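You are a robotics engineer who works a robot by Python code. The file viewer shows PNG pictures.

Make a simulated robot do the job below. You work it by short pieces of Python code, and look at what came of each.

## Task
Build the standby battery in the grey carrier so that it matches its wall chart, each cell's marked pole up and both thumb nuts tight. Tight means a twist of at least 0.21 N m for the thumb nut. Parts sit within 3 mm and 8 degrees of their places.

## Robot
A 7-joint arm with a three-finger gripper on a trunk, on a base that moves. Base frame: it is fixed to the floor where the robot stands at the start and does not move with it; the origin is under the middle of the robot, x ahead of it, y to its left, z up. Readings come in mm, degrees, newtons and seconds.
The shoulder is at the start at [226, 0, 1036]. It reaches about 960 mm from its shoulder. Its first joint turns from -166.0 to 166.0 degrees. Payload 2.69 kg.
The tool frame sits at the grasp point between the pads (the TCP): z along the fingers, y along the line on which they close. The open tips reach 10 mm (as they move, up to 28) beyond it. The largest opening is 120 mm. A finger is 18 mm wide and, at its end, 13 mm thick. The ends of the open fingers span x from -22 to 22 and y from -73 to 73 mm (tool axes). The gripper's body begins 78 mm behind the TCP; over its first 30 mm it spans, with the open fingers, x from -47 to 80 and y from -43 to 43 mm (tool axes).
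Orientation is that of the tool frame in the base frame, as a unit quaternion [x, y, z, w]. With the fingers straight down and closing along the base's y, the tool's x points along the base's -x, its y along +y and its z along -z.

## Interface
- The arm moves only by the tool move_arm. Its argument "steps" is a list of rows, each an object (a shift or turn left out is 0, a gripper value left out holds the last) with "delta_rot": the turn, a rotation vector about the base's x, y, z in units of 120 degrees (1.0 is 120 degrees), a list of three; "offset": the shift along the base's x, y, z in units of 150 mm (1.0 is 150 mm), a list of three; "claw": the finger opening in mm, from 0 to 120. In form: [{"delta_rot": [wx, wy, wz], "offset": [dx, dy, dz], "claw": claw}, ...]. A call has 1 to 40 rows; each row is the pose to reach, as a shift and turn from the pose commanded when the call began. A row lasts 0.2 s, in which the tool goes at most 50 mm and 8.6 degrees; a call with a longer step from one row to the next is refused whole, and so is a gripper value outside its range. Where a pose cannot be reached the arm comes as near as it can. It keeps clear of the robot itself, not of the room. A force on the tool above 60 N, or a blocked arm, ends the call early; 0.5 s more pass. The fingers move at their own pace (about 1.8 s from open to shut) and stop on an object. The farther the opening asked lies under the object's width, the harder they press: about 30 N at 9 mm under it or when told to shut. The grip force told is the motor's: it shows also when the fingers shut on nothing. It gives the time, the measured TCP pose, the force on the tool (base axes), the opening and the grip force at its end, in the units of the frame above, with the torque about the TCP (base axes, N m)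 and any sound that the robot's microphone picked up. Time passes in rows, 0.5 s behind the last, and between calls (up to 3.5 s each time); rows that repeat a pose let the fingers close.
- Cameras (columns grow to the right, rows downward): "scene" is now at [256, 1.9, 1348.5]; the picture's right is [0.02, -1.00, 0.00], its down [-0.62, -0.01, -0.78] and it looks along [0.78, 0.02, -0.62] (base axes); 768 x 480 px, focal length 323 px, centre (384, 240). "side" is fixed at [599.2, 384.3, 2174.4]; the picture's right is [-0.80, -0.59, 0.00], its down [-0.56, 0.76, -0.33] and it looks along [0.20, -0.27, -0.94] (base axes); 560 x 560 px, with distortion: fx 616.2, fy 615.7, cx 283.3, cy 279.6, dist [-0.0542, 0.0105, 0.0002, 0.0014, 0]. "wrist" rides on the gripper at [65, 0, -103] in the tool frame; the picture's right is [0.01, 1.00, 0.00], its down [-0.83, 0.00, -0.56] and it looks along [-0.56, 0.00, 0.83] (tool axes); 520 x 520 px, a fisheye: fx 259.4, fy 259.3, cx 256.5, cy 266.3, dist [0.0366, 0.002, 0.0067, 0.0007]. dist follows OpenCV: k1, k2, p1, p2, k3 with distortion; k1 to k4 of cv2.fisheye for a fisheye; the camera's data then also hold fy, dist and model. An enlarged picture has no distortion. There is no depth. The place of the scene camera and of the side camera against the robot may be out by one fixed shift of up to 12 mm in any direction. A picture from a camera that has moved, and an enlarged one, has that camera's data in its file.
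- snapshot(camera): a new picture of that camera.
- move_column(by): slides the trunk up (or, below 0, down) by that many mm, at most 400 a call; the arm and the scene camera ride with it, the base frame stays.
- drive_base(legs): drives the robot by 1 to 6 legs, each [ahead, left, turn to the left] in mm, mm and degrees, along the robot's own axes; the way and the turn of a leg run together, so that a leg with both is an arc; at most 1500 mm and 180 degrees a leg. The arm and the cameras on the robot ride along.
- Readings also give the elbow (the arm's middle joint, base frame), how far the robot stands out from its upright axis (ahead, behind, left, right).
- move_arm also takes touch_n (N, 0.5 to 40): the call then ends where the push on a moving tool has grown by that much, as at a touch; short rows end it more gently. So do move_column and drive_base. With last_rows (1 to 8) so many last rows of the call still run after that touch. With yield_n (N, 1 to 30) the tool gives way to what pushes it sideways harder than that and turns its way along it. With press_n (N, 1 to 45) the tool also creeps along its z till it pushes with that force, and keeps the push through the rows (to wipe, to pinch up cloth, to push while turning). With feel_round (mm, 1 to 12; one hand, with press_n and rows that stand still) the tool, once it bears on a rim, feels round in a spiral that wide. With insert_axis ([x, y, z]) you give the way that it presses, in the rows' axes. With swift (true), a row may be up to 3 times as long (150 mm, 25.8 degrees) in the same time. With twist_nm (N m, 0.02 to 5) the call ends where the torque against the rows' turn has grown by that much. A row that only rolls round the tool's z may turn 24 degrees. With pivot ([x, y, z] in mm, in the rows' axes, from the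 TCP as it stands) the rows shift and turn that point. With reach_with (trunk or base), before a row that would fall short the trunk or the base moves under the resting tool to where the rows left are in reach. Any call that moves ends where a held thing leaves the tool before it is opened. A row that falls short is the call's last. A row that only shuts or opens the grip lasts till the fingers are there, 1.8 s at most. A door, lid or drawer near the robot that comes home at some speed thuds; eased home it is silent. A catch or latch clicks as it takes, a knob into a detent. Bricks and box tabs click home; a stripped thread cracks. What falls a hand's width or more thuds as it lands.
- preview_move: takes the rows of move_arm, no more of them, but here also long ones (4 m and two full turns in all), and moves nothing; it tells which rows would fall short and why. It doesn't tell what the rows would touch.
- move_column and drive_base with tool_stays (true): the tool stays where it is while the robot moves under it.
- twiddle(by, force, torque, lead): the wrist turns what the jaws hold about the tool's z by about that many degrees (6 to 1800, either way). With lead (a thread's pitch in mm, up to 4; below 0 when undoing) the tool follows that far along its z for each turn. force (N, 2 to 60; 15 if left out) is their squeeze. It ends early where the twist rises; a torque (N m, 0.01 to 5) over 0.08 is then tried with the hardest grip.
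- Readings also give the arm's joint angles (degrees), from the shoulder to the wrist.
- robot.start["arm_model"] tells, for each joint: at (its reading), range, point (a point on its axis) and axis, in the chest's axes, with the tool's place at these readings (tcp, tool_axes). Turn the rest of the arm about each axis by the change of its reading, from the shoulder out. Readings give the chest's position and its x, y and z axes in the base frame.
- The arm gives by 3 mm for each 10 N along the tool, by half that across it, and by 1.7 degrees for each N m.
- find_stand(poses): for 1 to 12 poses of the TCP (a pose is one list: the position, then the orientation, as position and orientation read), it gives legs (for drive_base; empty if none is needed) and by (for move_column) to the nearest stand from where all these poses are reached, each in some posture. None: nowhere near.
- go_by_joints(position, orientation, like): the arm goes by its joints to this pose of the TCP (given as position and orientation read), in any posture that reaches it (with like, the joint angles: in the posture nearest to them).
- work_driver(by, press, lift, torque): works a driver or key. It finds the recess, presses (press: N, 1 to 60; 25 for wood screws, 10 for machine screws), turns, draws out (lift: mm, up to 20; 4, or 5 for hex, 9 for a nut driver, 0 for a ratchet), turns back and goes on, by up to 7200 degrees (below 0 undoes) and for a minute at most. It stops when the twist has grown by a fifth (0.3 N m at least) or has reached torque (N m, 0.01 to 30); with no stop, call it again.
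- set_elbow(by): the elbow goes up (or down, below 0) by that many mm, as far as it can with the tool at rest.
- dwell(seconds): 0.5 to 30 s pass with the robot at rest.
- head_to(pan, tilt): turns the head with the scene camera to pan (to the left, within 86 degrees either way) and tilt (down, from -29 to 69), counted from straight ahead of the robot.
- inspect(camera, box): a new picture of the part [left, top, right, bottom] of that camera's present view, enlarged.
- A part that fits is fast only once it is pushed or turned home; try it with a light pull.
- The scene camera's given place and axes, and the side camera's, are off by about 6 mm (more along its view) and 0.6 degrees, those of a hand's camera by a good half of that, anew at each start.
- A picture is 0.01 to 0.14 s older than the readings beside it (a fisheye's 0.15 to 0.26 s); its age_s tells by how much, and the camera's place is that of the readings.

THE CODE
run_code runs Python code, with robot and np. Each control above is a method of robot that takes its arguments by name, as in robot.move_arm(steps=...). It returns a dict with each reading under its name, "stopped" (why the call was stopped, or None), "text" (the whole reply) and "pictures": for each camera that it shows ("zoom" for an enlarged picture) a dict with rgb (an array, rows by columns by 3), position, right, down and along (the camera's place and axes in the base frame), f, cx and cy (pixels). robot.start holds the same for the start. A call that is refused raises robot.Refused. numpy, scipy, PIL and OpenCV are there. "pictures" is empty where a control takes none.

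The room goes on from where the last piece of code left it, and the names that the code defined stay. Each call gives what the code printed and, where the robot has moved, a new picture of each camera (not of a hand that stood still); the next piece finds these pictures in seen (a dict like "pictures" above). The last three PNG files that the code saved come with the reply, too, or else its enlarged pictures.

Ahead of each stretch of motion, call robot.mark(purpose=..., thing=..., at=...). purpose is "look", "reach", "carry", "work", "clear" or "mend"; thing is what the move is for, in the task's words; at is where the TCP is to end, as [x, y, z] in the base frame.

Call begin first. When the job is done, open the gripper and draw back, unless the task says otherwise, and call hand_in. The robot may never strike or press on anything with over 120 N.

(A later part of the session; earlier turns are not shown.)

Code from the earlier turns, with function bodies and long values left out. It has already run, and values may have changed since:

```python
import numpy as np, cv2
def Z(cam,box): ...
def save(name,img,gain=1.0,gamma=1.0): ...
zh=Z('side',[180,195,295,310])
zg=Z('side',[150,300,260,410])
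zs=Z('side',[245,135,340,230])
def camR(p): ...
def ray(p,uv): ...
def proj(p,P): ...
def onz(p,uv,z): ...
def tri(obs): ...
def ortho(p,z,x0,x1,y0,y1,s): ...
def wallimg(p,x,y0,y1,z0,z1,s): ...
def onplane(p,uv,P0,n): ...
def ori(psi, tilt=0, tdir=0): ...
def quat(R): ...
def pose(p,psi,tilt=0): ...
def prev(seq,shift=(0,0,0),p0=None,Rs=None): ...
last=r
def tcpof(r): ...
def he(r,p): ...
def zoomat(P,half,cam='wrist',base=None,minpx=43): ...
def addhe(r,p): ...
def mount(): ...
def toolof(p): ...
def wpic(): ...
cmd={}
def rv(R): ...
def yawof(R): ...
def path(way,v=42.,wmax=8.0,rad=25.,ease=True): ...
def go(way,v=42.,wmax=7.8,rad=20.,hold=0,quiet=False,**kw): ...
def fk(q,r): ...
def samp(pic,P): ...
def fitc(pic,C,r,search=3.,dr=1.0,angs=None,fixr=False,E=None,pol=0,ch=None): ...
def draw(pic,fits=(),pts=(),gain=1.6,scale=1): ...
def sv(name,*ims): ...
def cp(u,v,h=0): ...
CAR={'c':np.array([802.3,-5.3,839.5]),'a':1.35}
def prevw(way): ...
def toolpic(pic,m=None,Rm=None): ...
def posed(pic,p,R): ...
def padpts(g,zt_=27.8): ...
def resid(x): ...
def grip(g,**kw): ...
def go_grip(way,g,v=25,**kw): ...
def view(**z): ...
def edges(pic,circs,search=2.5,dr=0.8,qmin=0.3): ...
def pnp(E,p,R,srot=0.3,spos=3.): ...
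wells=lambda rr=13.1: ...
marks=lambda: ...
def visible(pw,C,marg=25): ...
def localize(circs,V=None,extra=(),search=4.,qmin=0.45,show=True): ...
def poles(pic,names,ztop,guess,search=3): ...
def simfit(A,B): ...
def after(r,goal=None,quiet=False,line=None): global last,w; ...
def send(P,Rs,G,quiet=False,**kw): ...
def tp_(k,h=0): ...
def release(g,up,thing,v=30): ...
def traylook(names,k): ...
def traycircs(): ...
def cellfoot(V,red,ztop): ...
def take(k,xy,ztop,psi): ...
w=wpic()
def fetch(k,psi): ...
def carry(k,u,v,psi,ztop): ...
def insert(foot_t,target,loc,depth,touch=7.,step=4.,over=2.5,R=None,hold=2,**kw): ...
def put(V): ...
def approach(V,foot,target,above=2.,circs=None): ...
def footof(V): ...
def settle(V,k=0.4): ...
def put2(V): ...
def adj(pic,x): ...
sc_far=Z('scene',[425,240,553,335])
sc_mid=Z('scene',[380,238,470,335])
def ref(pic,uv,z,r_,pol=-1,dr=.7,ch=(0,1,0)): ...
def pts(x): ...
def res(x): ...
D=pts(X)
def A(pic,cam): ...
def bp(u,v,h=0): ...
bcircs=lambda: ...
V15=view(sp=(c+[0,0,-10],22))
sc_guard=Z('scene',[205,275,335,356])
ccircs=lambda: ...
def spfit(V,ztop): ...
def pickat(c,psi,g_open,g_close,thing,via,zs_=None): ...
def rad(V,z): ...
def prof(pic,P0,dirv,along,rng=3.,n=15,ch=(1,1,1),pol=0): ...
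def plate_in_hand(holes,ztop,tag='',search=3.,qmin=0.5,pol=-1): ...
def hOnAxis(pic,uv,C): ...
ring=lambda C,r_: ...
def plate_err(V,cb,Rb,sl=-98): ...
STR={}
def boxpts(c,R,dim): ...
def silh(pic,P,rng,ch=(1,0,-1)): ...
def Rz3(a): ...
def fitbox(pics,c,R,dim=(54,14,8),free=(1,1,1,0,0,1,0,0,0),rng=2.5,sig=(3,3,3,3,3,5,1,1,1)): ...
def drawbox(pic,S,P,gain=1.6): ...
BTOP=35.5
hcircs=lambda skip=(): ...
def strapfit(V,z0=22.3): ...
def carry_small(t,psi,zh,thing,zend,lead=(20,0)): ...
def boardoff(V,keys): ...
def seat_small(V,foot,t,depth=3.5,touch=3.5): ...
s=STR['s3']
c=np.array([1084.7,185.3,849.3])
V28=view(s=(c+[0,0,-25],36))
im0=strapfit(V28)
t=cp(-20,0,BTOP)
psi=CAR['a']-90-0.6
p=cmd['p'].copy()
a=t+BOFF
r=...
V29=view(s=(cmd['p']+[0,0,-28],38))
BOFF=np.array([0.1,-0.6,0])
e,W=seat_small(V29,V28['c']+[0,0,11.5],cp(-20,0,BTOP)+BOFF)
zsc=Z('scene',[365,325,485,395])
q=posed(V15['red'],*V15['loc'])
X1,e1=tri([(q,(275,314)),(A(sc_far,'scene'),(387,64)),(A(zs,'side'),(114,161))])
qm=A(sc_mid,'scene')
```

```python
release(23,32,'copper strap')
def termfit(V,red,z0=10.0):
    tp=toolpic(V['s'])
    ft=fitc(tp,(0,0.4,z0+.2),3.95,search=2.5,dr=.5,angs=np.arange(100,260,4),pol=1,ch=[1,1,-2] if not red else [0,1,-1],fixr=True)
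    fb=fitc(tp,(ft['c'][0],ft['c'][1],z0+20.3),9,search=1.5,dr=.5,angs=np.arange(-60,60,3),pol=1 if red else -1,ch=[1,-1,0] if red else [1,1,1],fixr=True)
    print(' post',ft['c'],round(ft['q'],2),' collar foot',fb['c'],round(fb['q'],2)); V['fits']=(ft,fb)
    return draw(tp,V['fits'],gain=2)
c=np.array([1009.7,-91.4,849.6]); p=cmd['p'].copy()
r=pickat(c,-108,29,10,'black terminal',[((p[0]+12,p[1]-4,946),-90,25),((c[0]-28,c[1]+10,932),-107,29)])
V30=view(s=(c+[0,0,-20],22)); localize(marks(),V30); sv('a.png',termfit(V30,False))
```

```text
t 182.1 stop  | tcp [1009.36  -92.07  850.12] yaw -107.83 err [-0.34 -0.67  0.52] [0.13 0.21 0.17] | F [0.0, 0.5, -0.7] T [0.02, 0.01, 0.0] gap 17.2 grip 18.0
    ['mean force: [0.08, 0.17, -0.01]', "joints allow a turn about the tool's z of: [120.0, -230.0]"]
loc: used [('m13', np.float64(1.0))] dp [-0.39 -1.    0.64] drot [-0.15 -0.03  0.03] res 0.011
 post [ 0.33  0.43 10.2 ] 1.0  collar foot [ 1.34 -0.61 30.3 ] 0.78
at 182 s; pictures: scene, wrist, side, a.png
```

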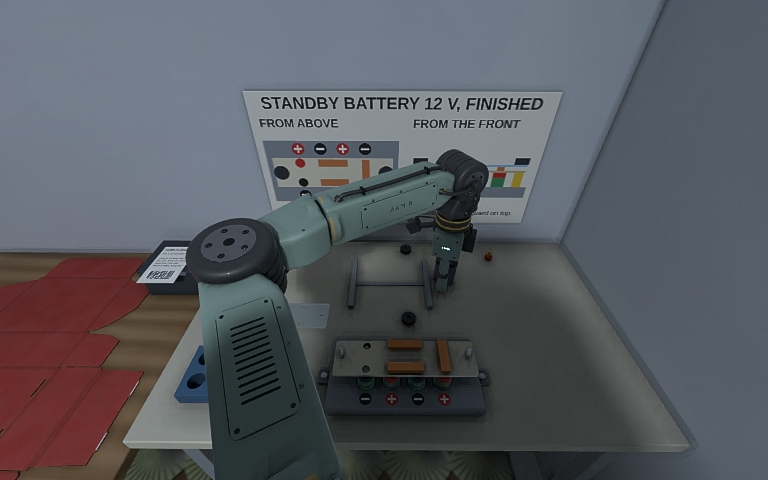

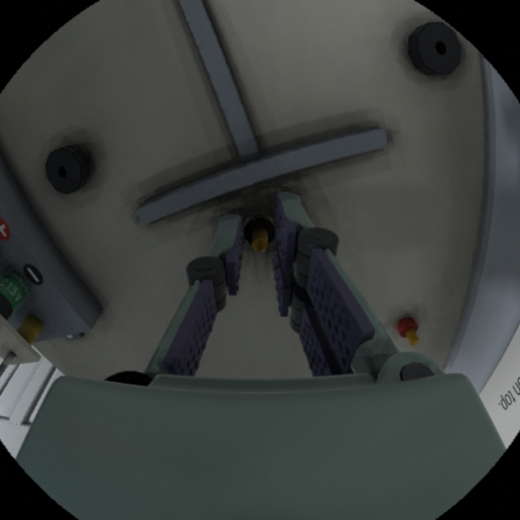

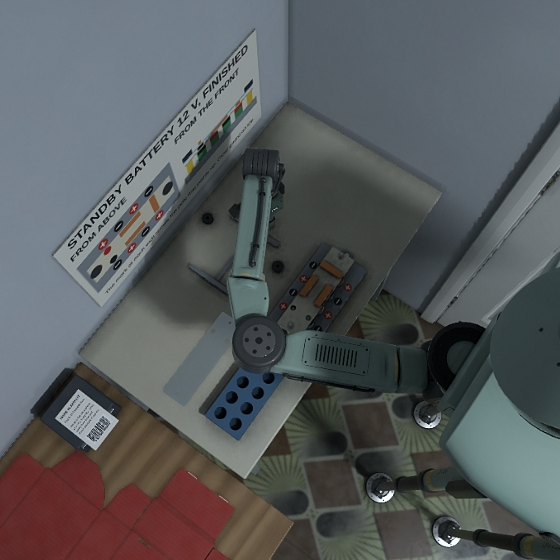

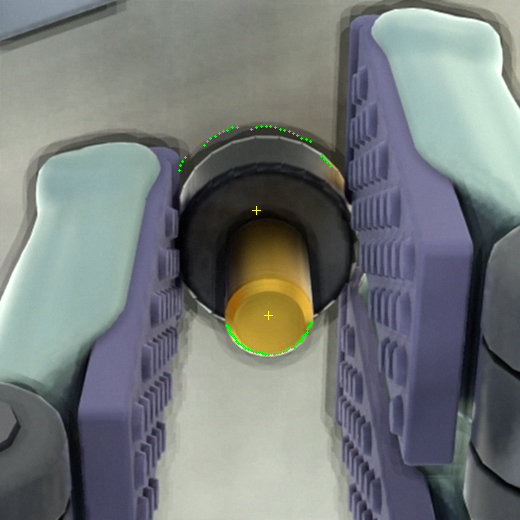

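```python
pl=posed(w,*V30['cmd']); V30['nF']=zoomat(D['nutFar']+[0,0,-6],22,base=pl); V30['nN']=zoomat(D['nutNear']+[0,0,-6],22,base=pl)
def termfit(V,red,z0=10.0):
    tp=toolpic(V['s'])
    ft=fitc(tp,(0,0.4,z0+.2),3.95,search=2.5,dr=.5,angs=np.arange(100,260,4),pol=1,ch=[1,1,-2] if not red else [0,1,-1],fixr=True)
    fb=fitc(tp,(ft['c'][0],ft['c'][1],z0+20.3),9,search=0.7,dr=.4,angs=np.arange(-60,60,3),pol=1 if red else 0,ch=[1,-1,0] if red else None,fixr=True)
    print(' post',ft['c'],round(ft['q'],2),' collar foot',fb['c'],round(fb['q'],2)); V['fits']=(ft,fb)
    return draw(tp,V['fits'],gain=2)
termfit(V30,False)
t=cp(-20,60,BTOP)
r=carry_small(t,-89,914,'black terminal',905.)
V31=view(s=(cmd['p']+[0,0,-22],24)); localize(marks(),V31); print(boardoff(V31,['f0']))
sv('a.png',termfit(V31,False),draw(V30['nF'],gain=2.5),draw(V30['nN'],gain=2.5))
```

```text
post [ 0.33  0.43 10.2 ] 1.0  collar foot [ 0.42  0.33 30.3 ] 1.0
t 185.2 stop  | tcp [781.41  55.81 915.95] yaw -89.05 err [0.42 0.4  1.95] [-0.27  0.25 -0.05] | F [-0.2, -0.7, -0.2] T [0.01, 0.0, 0.02] gap 17.2 grip 18.1
    ['mean force: [-0.21, 0.07, -0.7]', "joints allow a turn about the tool's z of: [150.0, -80.0]"]
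loc: used [('m00', np.float64(1.0)), ('m01', np.float64(0.38)), ('m02', np.float64(0.47)), ('m03', np.float64(1.0)), ('m10', np.float64(0.64)), ('m11', np.float64(0.59)), ('m12', np.float64(0.47)), ('m13', np.float64(0.37))] dp [0.03 0.47 1.62] drot [-0.18  0.41  0.19] res 0.072
  f0 [ 0.98 -0.74  0.  ] 0.72
[ 0.98 -0.74  0.  ]
 post [ 0.35  0.41 10.2 ] 1.0  collar foot [ 0.42  0.32 30.3 ] 1.0
at 185 s; pictures: scene, wrist, side, a.png
```

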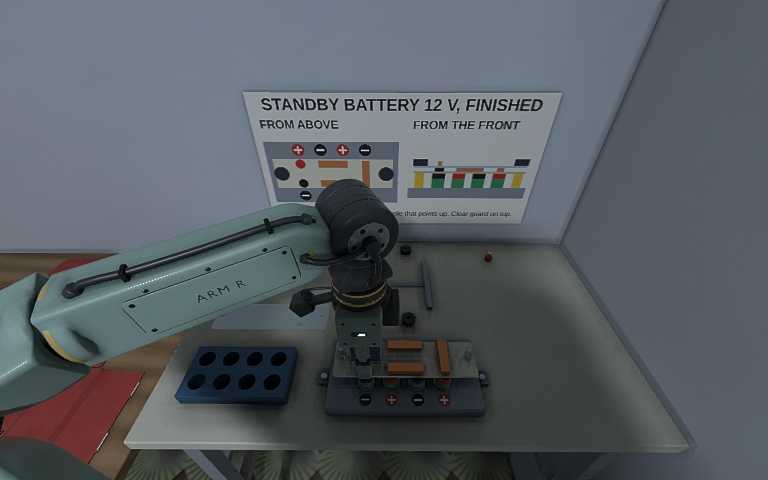

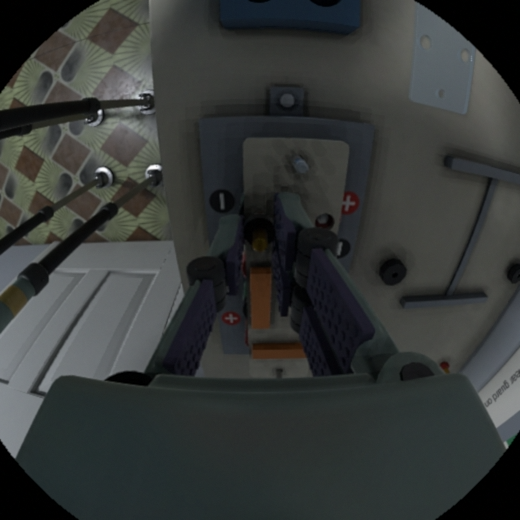

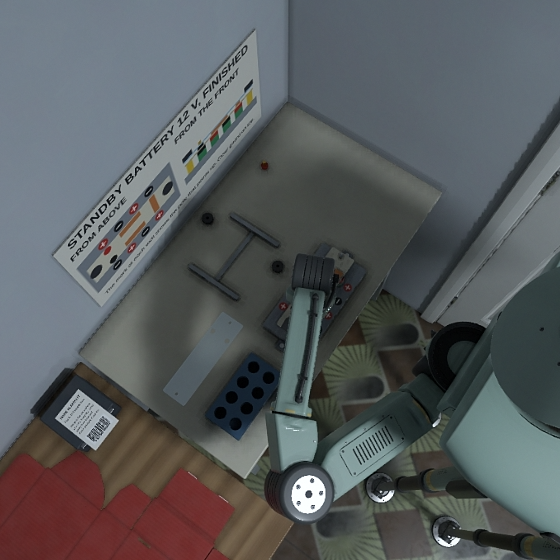

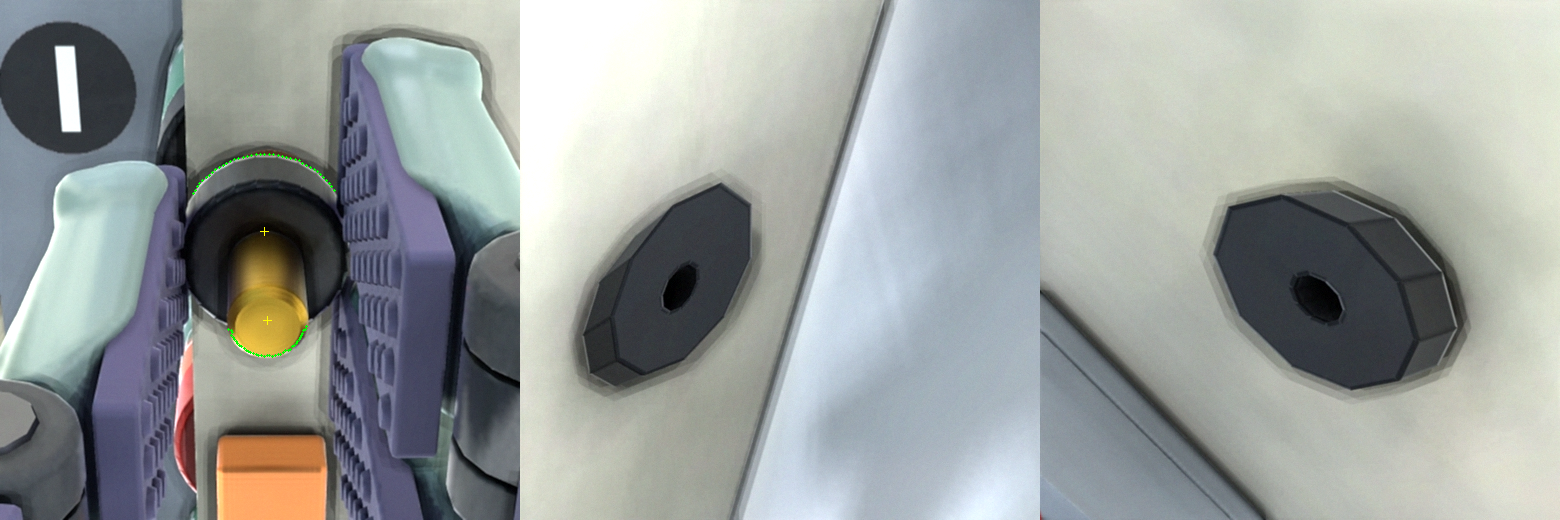

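```python
a=np.radians(CAR['a']); cu=np.array([np.cos(a),np.sin(a),0]); cv_=np.array([-np.sin(a),np.cos(a),0])
def boardedges(V):
    pw=posed(w,*V['loc']); z=posed(zoomat(cp(0,95,BTOP),42,base=pw),*V['loc'])
    n=np.median(prof(z,cp(-29.5,92,BTOP),-cu,cv_*8,rng=1.6,pol=1)[:,1]); f=np.median(prof(z,cp(29.5,92,BTOP),cu,cv_*8,rng=1.6,pol=1)[:,1]); l=np.median(prof(z,cp(0,110,BTOP),cv_,cu*20,rng=1.6,pol=1)[:,1])
    print('edges near %.2f far %.2f left %.2f'%(n,f,l)); return np.array([(f-n)/2,l,0])
BOFF=boardedges(V31); print(BOFF)
BOFF=np.array([np.clip(BOFF[0],-.4,.5),-0.55,0])
foot=np.r_[V31['fits'][1]['c'][:2],34.0]
e,W=seat_small(V31,foot,cp(-20,60,BTOP)+BOFF)
zsc=Z('scene',[320,325,440,395]); sv('b.png',draw(zsc,gain=2)); sv('a.png',termfit(W,False))
```

```text
edges near -0.80 far 1.04 left -0.24
[ 0.92 -0.24  0.  ]
correction [ 0.31 -0.74 -6.62] -> [ 0.32 -0.46 -6.62]
t 187.2 stop stopped in row 7: the force on the tool changed by as much a | tcp [781.35  54.82 906.31] yaw -88.94 err [ 0.03 -0.13  0.  ] [-0.2   0.28  0.06] | F [0.2, 0.2, -0.1] T [0.01, -0.01, -0.02] gap 17.2 grip 17.6
    ["joints allow a turn about the tool's z of: [150.0, -90.0]"]
loc: used [('m00', np.float64(0.96)), ('m01', np.float64(0.39)), ('m02', np.float64(0.4)), ('m03', np.float64(1.0)), ('m10', np.float64(0.62)), ('m11', np.float64(0.6)), ('m12', np.float64(0.41)), ('m13', np.float64(0.32))] dp [-0.08 -0.54  0.31] drot [-0.19  0.36  0.21] res 0.051
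foot vs hole top [-0.06 -0.73 -2.38]
 post [ 0.31  0.46 10.2 ] 1.0  collar foot [ 0.41  0.37 30.3 ] 1.0
at 187 s; pictures: scene, wrist, side, b.png, a.png
```

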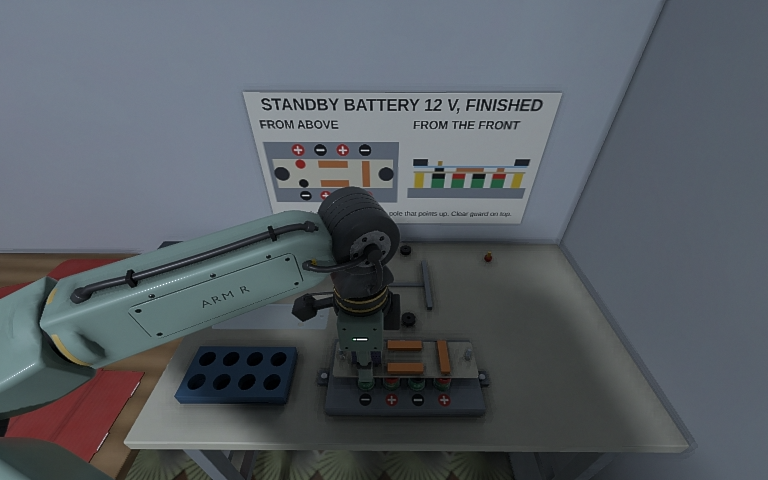

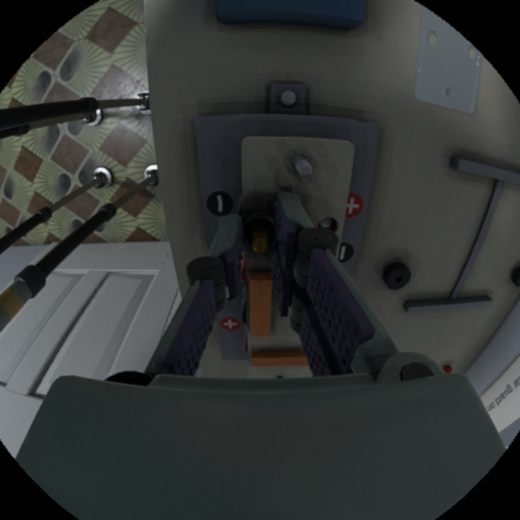

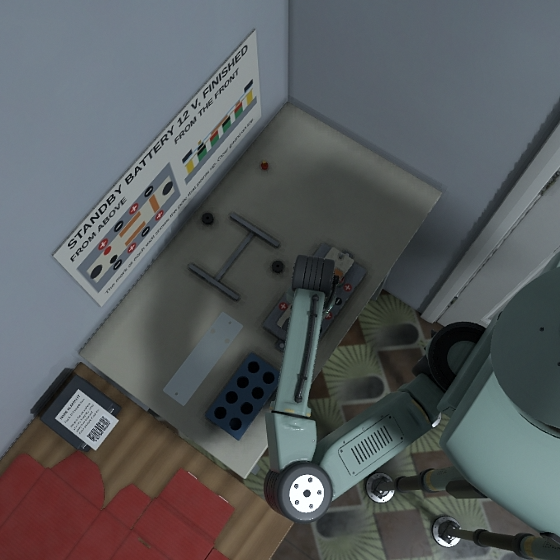

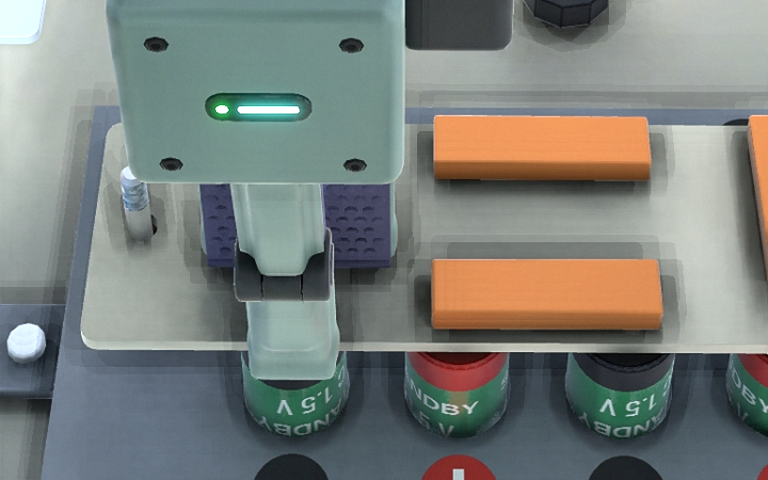

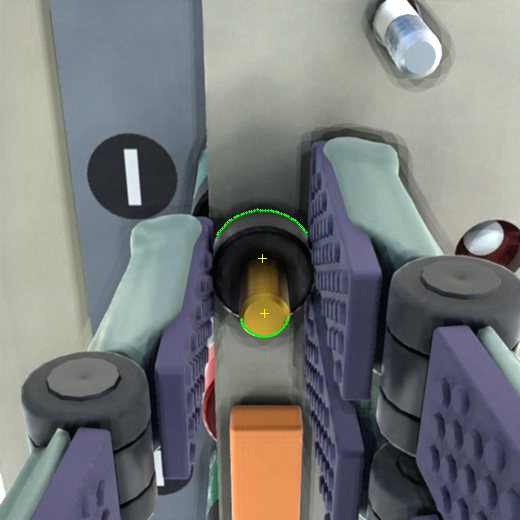

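```python
release(26,36,'black terminal')
c=np.array([1104.1,-212.1,849.6]); p=cmd['p'].copy()
print(prevw([((p[0]+12,p[1]-8,950),-86),((c[0]-40,c[1]+32,932),-3),(c,0)]))
r=pickat(c,0,30,10,'red terminal',[((p[0]+12,p[1]-8,950),-86,27),((c[0]-40,c[1]+32,932),-2,30)])
print(r['stands out'])
assert 15.5<r['finger_gap']<19
V32=view(s=(c+[0,0,-20],22)); im0=termfit(V32,True)
t=cp(20,60,BTOP)
r=carry_small(t,1.3,914,'red terminal',905.)
V33=view(s=(cmd['p']+[0,0,-22],24)); localize(marks(),V33)
sv('a.png',im0,termfit(V33,True)); zsc=Z('scene',[320,325,440,395]); sv('b.png',draw(zsc,gain=2))
```

```text
every row is in reach
t 193.5 stop  | tcp [1104.33 -212.76  850.37] yaw 0.02 err [ 0.23 -0.66  0.77] [ 0.03 -0.04  0.02] | F [-0.2, 0.2, 0.7] T [0.02, 0.05, 0.03] gap 17.4 grip 17.0
    ['mean force: [-0.19, 0.12, 0.0]', "joints allow a turn about the tool's z of: [220.0, -130.0]"]
[895.0, 306.0, 306.0, 306.0]
 post [ 0.27  0.45 10.2 ] 1.0  collar foot [ 0.17  0.35 30.3 ] 0.98
t 197.2 stop  | tcp [821.02  56.46 913.78] yaw 1.47 err [-0.36  0.05 -0.22] [-0.13 -0.05  0.17] | F [-0.2, 0.5, 0.6] T [-0.01, -0.01, 0.02] gap 17.4 grip 18.1
    ['mean force: [0.08, -0.11, -0.29]', "joints allow a turn about the tool's z of: [240.0, -70.0]"]
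loc: used [('m00', np.float64(1.0)), ('m01', np.float64(1.0)), ('m02', np.float64(1.0)), ('m03', np.float64(1.0)), ('m10', np.float64(0.51)), ('m11', np.float64(0.46)), ('m12', np.float64(0.62)), ('m13', np.float64(0.59))] dp [-0.21 -0.33 -0.36] drot [-0.   -0.33  0.39] res 0.061
 post [ 0.33  0.44 10.2 ] 1.0  collar foot [ 0.16  0.32 30.3 ] 0.92
at 197 s; pictures: scene, wrist, side, a.png, b.png
```

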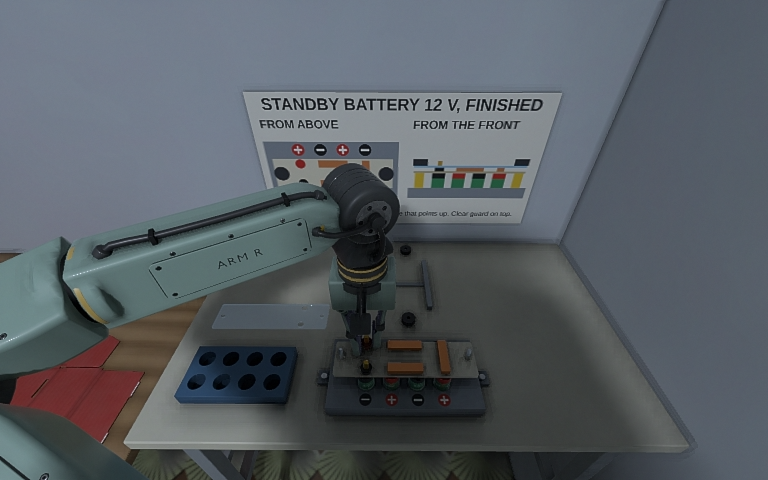

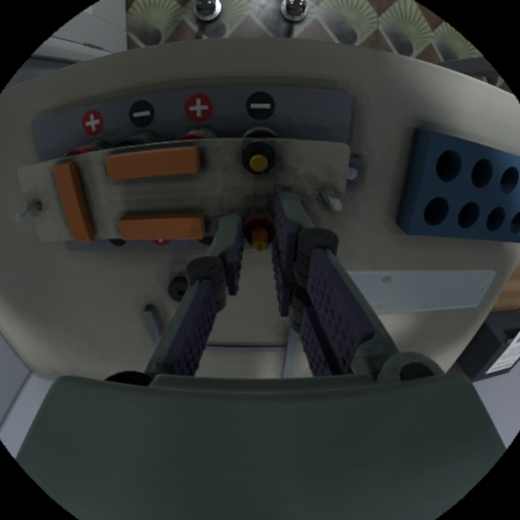

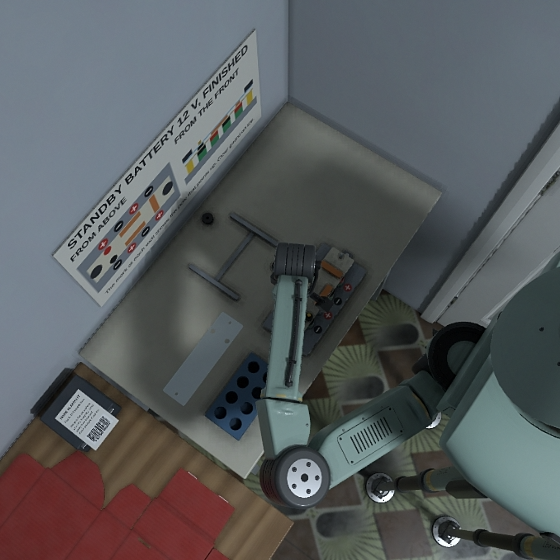

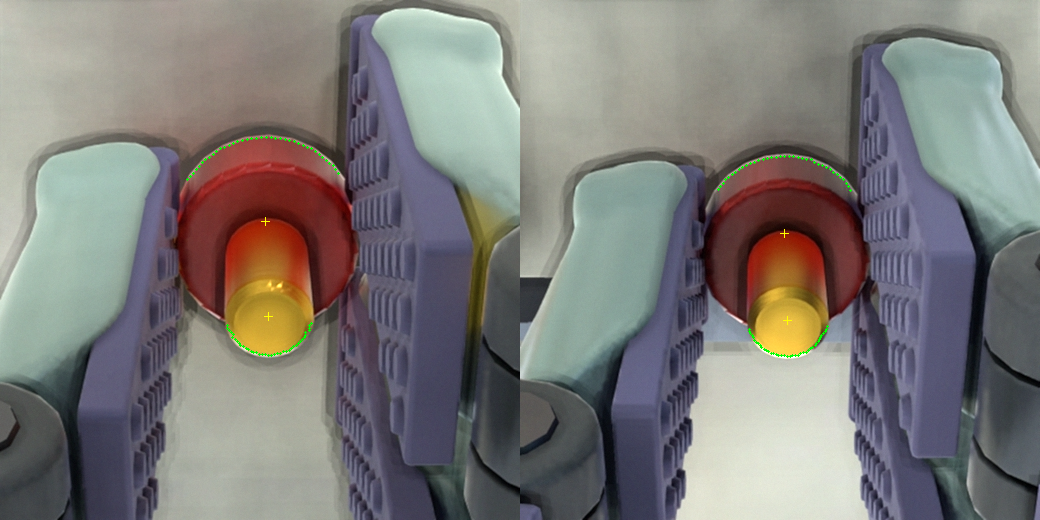

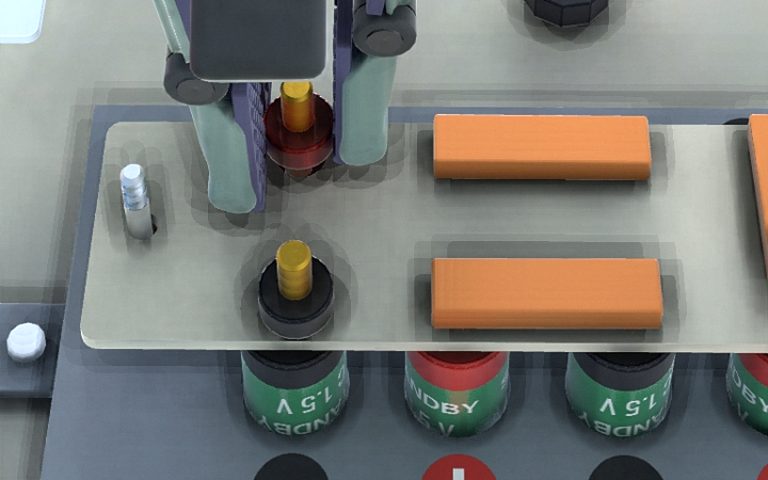

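```python
pw=posed(w,*V33['loc']); z=posed(zoomat(cp(-15,80,BTOP),40,base=pw),*V33['loc'])
n=np.median(prof(z,cp(-29.5,92,BTOP),-cu,cv_*8,rng=1.6,pol=1)[:,1]); l=np.median(prof(z,cp(-15,110,BTOP),cv_,cu*8,rng=1.6,pol=1)[:,1]); print(n,l)
f=fitc(z,cp(-20,60,BTOP+20.7),3.8,search=2,dr=.6,pol=1,ch=[1,1,-2]); print('black post',f['c']-cp(-20,60),f['r'],f['q'])
BOFF=np.array([np.clip(-n*.5+.25,-.3,.55),-0.45,0]); print(BOFF)
foot=np.r_[V33['fits'][1]['c'][:2],34.0]
e,W=seat_small(V33,foot,cp(20,60,BTOP)+BOFF)
zsc=Z('scene',[320,325,440,395]); sv('b.png',draw(zsc,gain=2)); sv('a.png',termfit(W,True))
```

```text
-0.1599999999999988 -0.43999999999999906
black post [ 0.28 -1.4  56.2 ] 3.990247473321632 0.7222222222222222
[ 0.33 -0.45  0.  ]
correction [ 0.01  0.12 -4.64] -> [-0.11 -0.08 -4.64]
t 199.1 stop stopped in row 7: the force on the tool changed by as much a | tcp [821.58  56.09 905.87] yaw 1.53 err [ 0.3  -0.24  0.  ] [-0.08 -0.22  0.23] | F [-0.4, 0.2, -0.2] T [0.0, 0.0, 0.02] gap 17.4 grip 17.7
    ["joints allow a turn about the tool's z of: [240.0, -80.0]"]
loc: used [('m00', np.float64(1.0)), ('m01', np.float64(1.0)), ('m02', np.float64(1.0)), ('m03', np.float64(1.0)), ('m10', np.float64(0.4)), ('m11', np.float64(0.42)), ('m12', np.float64(0.59)), ('m13', np.float64(0.56))] dp [ 0.2  -0.12 -0.15] drot [-0.01 -0.35  0.41] res 0.054
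foot vs hole top [ 0.3   0.01 -3.28]
 post [ 0.26  0.49 10.2 ] 1.0  collar foot [ 0.06  0.37 30.3 ] 0.88
at 199 s; pictures: scene, wrist, side, b.png, a.png
```

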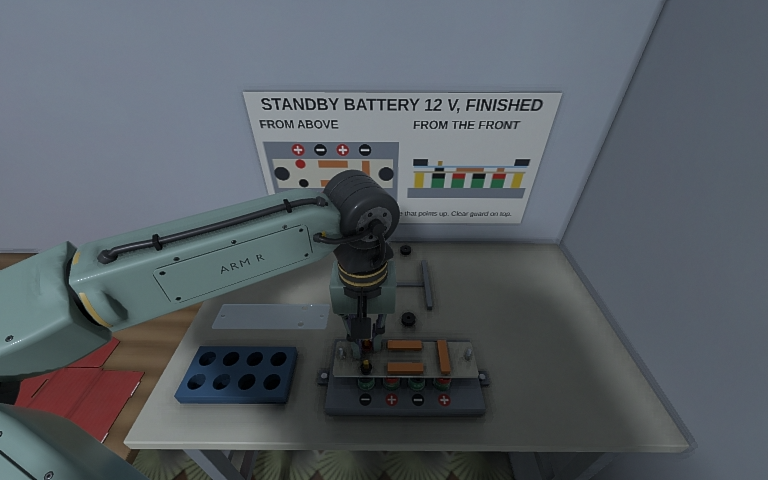

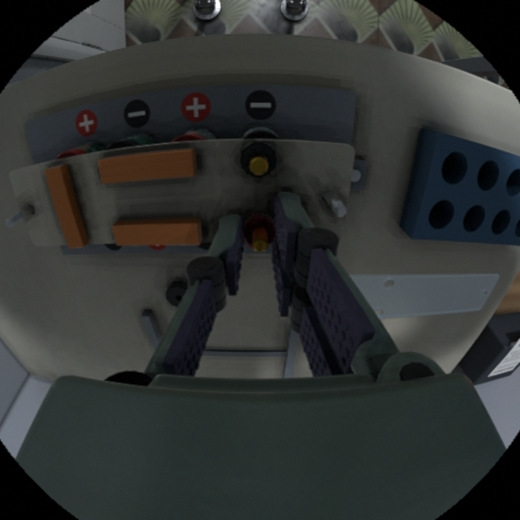

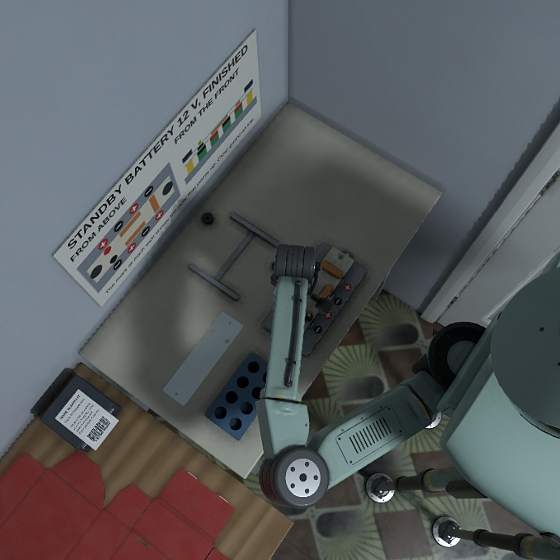

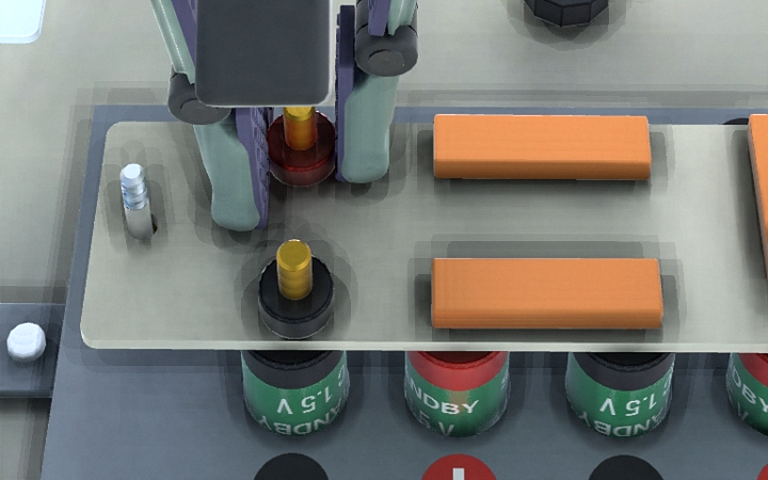

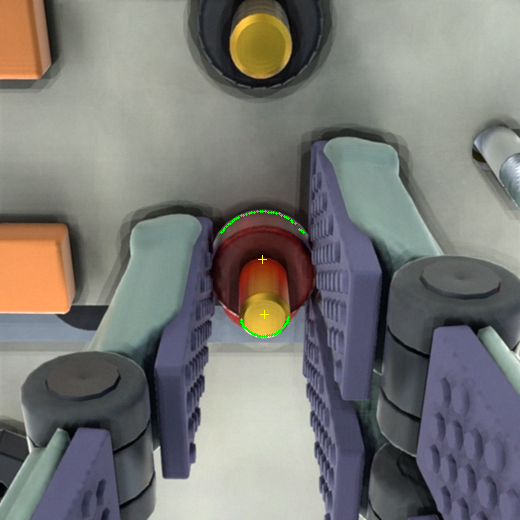

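```python
qs=A(sc_guard,'scene'); qd=A(zg,'side'); GH={}
for n,us,ud,rr in (('sL',(108,240),(135,476),3.6),('sR',(690,240),(407,115),3.6),('pF',(589,193),(320,157),5.7),('pN',(565,288),(392,207),5.7)):
    X0,e=tri([(qs,us),(qd,ud)]); fs=fitc(qs,onz(qs,us,819.5)[0],rr,search=1,dr=.6); fd=fitc(qd,onz(qd,ud,819.5)[0],rr,search=1,dr=.6)
    print(n,X0,e,'| scene',fs['c'],round(fs['r'],2),round(fs['q'],2),'| side',fd['c'],round(fd['r'],2),round(fd['q'],2)); GH[n]=(fs,fd)
sv('a.png',draw(qs,[v[0] for v in GH.values()],scale=2)); sv('b.png',draw(qd,[v[1] for v in GH.values()],scale=2))
```

```text
sL [921.49 350.82 818.16] [0.0, 0.0] | scene [921.15 350.91 819.5 ] 3.71 0.91 | side [920.46 351.24 819.5 ] 3.39 0.77
sR [926.08 155.04 818.94] [0.0, 0.0] | scene [925.75 154.8  819.5 ] 3.72 0.94 | side [925.27 155.55 819.5 ] 3.3 0.78
pF [945.31 193.27 818.88] [0.1, 0.1] | scene [944.87 193.39 819.5 ] 5.83 0.88 | side [944.3  193.95 819.5 ] 5.42 0.81
pN [905.28 192.31 819.36] [0.1, 0.1] | scene [904.82 192.41 819.5 ] 5.82 0.9 | side [904.35 193.02 819.5 ] 5.45 0.78
at 199 s; pictures: a.png, b.png
```

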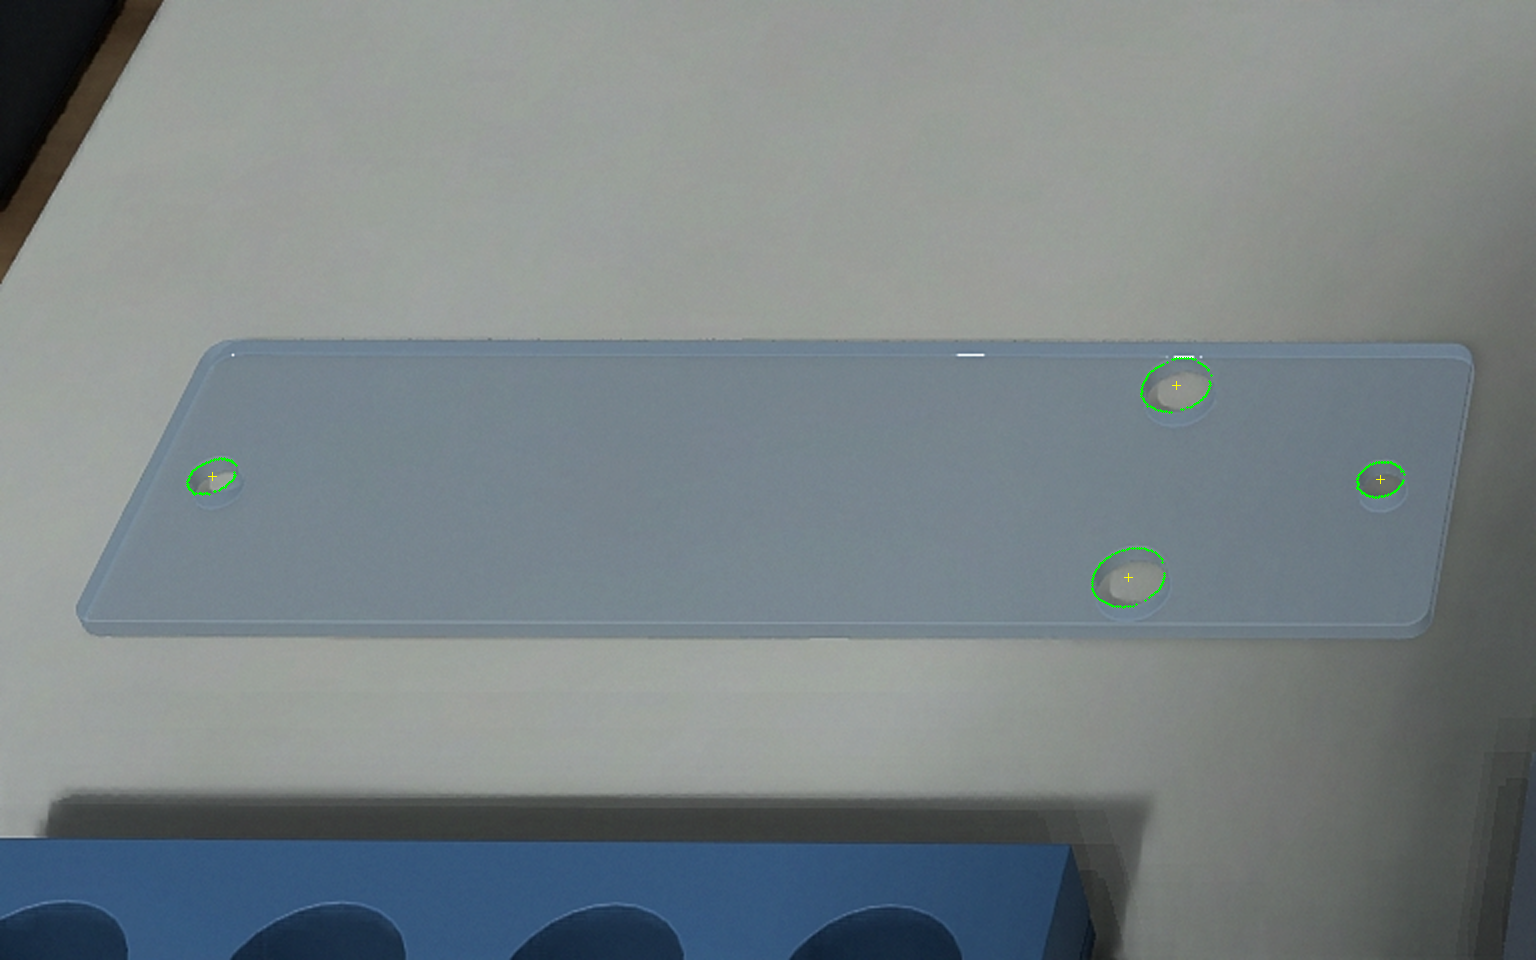

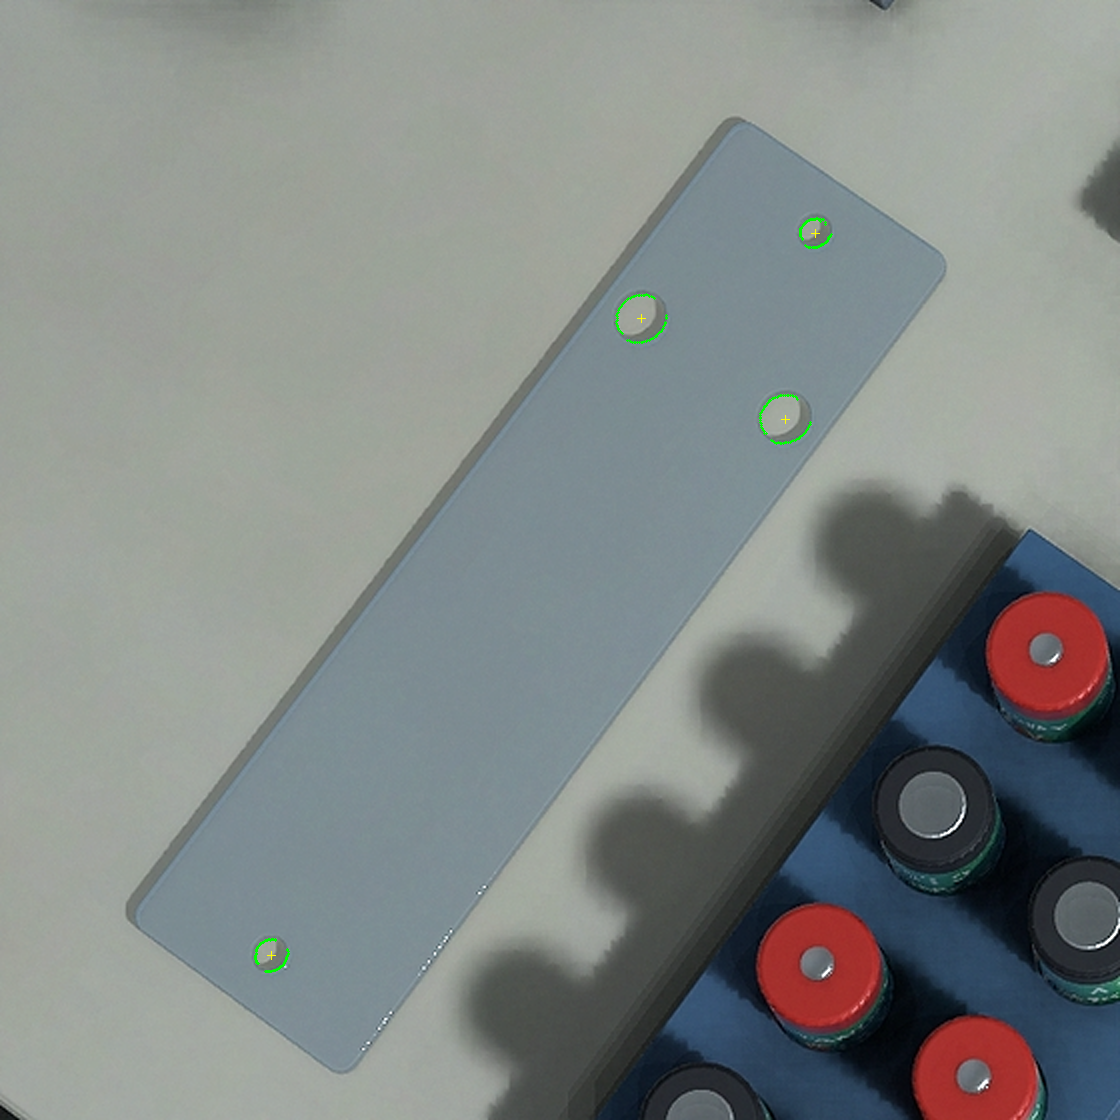

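```python
release(26,36,'red terminal')
GC=np.array([923.3,252.9,819.7]); p=cmd['p'].copy(); psi=91.2
print(prevw([((p[0]+6,p[1]+10,950),5),((GC[0]-10,GC[1]-20,925),88),((GC[0],GC[1],842),psi),((GC[0],GC[1],950),psi),((880,150,955),20),((802,-3,950),-89)]))
robot.mark(purpose='reach',thing='clear guard',at=[float(GC[0]),float(GC[1]),842.])
r=go([((p[0]+6,p[1]+10,950),6,30),((GC[0]-10,GC[1]-20,925),87,68),((GC[0],GC[1],890),psi,68),((GC[0],GC[1],853),psi,68)],hold=2)
print(r['joint angles'])
V34=view(f=(GC+[0,-40,0],70),e=(GC+[0,-78,0],36))
q=posed(V34['e'],*V34['cmd']); ag=np.radians(1.34)
gp=lambda u,v,h=0: GC+np.array([u*np.cos(ag)-v*np.sin(ag),u*np.sin(ag)+v*np.cos(ag),h])
q2=posed(V34['f'],*V34['cmd'])
rect=[gp(s*29.5,v) for s in (1,-1) for v in np.arange(-110,111,5)]
sv('a.png',draw(q,pts=[ring(gp(0,-98),3.7),ring(gp(20,-60),5.9),ring(gp(-20,-60),5.9),rect]),draw(q2,pts=[rect]))
```

```text
every row is in reach
t 204.4 stop  | tcp [923.48 252.73 854.25] yaw 91.39 err [ 0.18 -0.17  1.25] [-0.18  0.05  0.19] | F [0.2, -0.2, 0.3] T [0.02, 0.02, -0.01] gap 67.7 grip 0.1
    ['mean force: [0.14, -0.28, -0.22]', "joints allow a turn about the tool's z of: [280.0, -60.0]"]
[-80.0, 102.3, 91.2, 104.2, -101.8, -85.9, -114.7]
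at 204 s; pictures: scene, wrist, side, a.png
```

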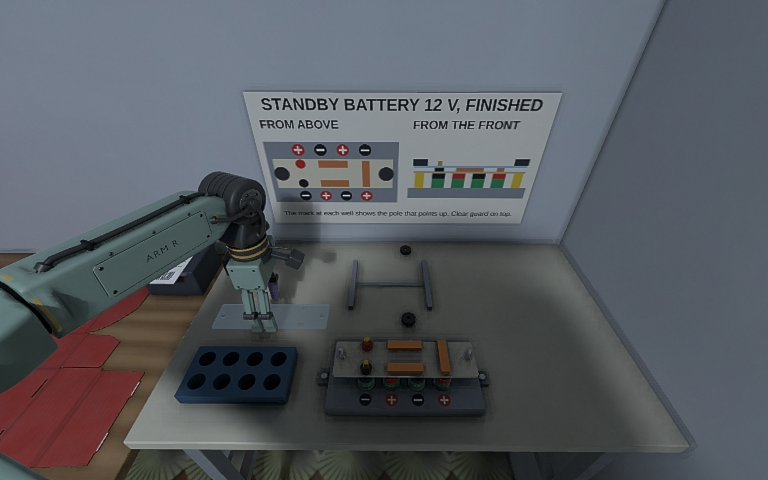

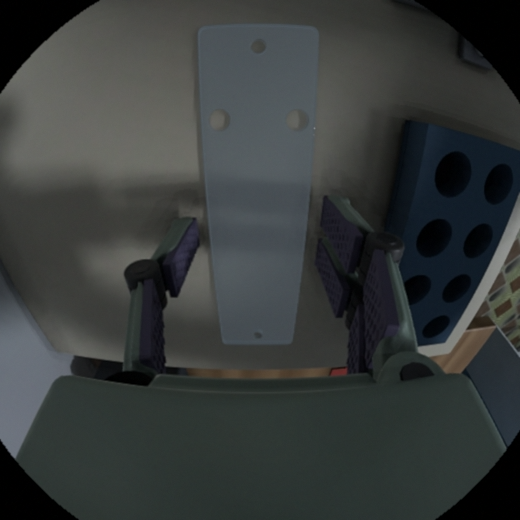

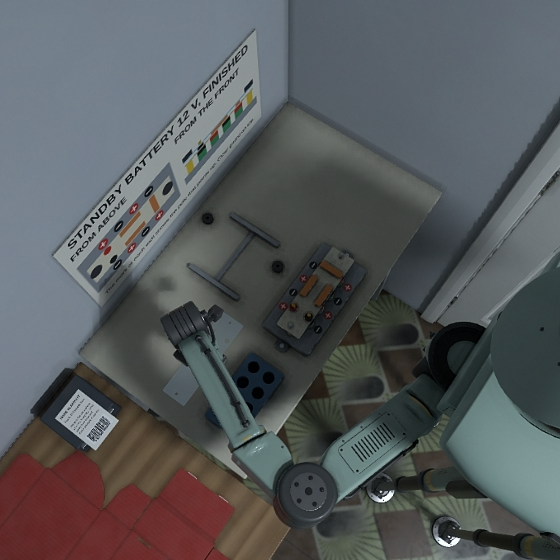

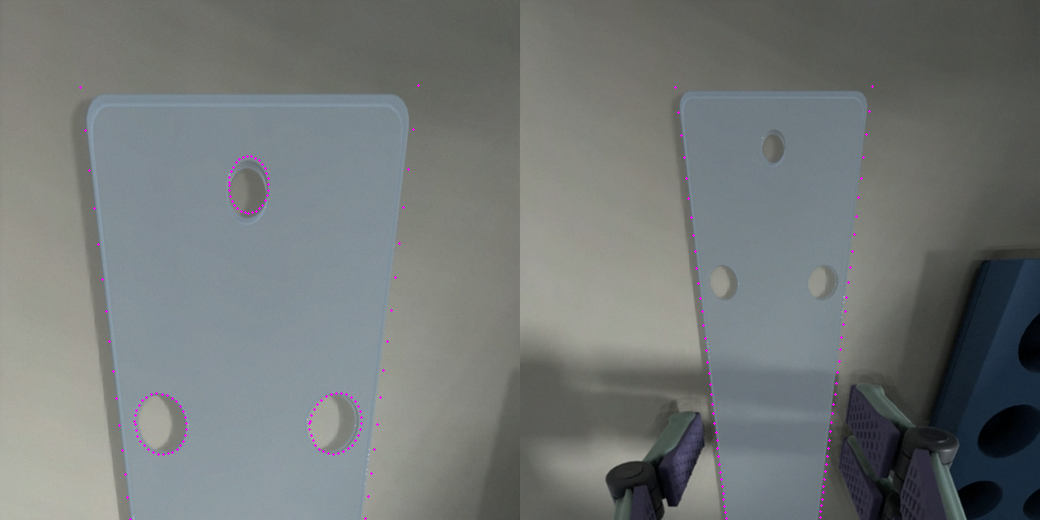

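```python
p0=cmd['p']+[0.2,0,0]
P=[np.r_[p0[:2],z] for z in (849.5,846.5,844.5,843,842,841,840,839,838)]
r=send(P,[cmd['R']]*len(P),[65]*len(P),touch_n=2.5)
assert r['stopped'] and cmd['p'][2]<844.5
r=send([cmd['p']]*3,[cmd['R']]*3,[49]*3)
pw=toolpic(w)
G1={k:toolpic(zoomat(P_,h,base=pw)) for k,(P_,h) in dict(a=((98,0,23.5),14),b=((60,20,23.5),12),c=((60,-20,23.5),12),d=((-98,0,23.5),14)).items()}
sv('a.png',draw(G1['a'],gain=1.8),draw(G1['d'],gain=1.8)); sv('b.png',draw(G1['c'],gain=1.8),draw(G1['b'],gain=1.8))
```

```text
t 206.5 stop stopped in row 8: the force on the tool changed by as much a | tcp [924.07 252.14 842.2 ] yaw 91.35 err [ 0.57 -0.76  0.  ] [-0.    0.02  0.15] | F [0.0, 0.5, 0.3] T [-0.02, 0.0, 0.01] gap 65.2 grip 0.0
    ["joints allow a turn about the tool's z of: [280.0, -60.0]"]
t 207.6 stop  | tcp [924.48 253.07 844.25] yaw 91.34 err [0.98 0.17 2.05] [-0.08 -0.05  0.14] | F [0.2, -0.2, 1.8] T [-0.02, 0.03, 0.01] gap 58.9 grip 27.9
    ['mean force: [0.0, 0.04, 1.6]', "joints allow a turn about the tool's z of: [280.0, -60.0]"]
at 208 s; pictures: scene, wrist, side, a.png, b.png
```

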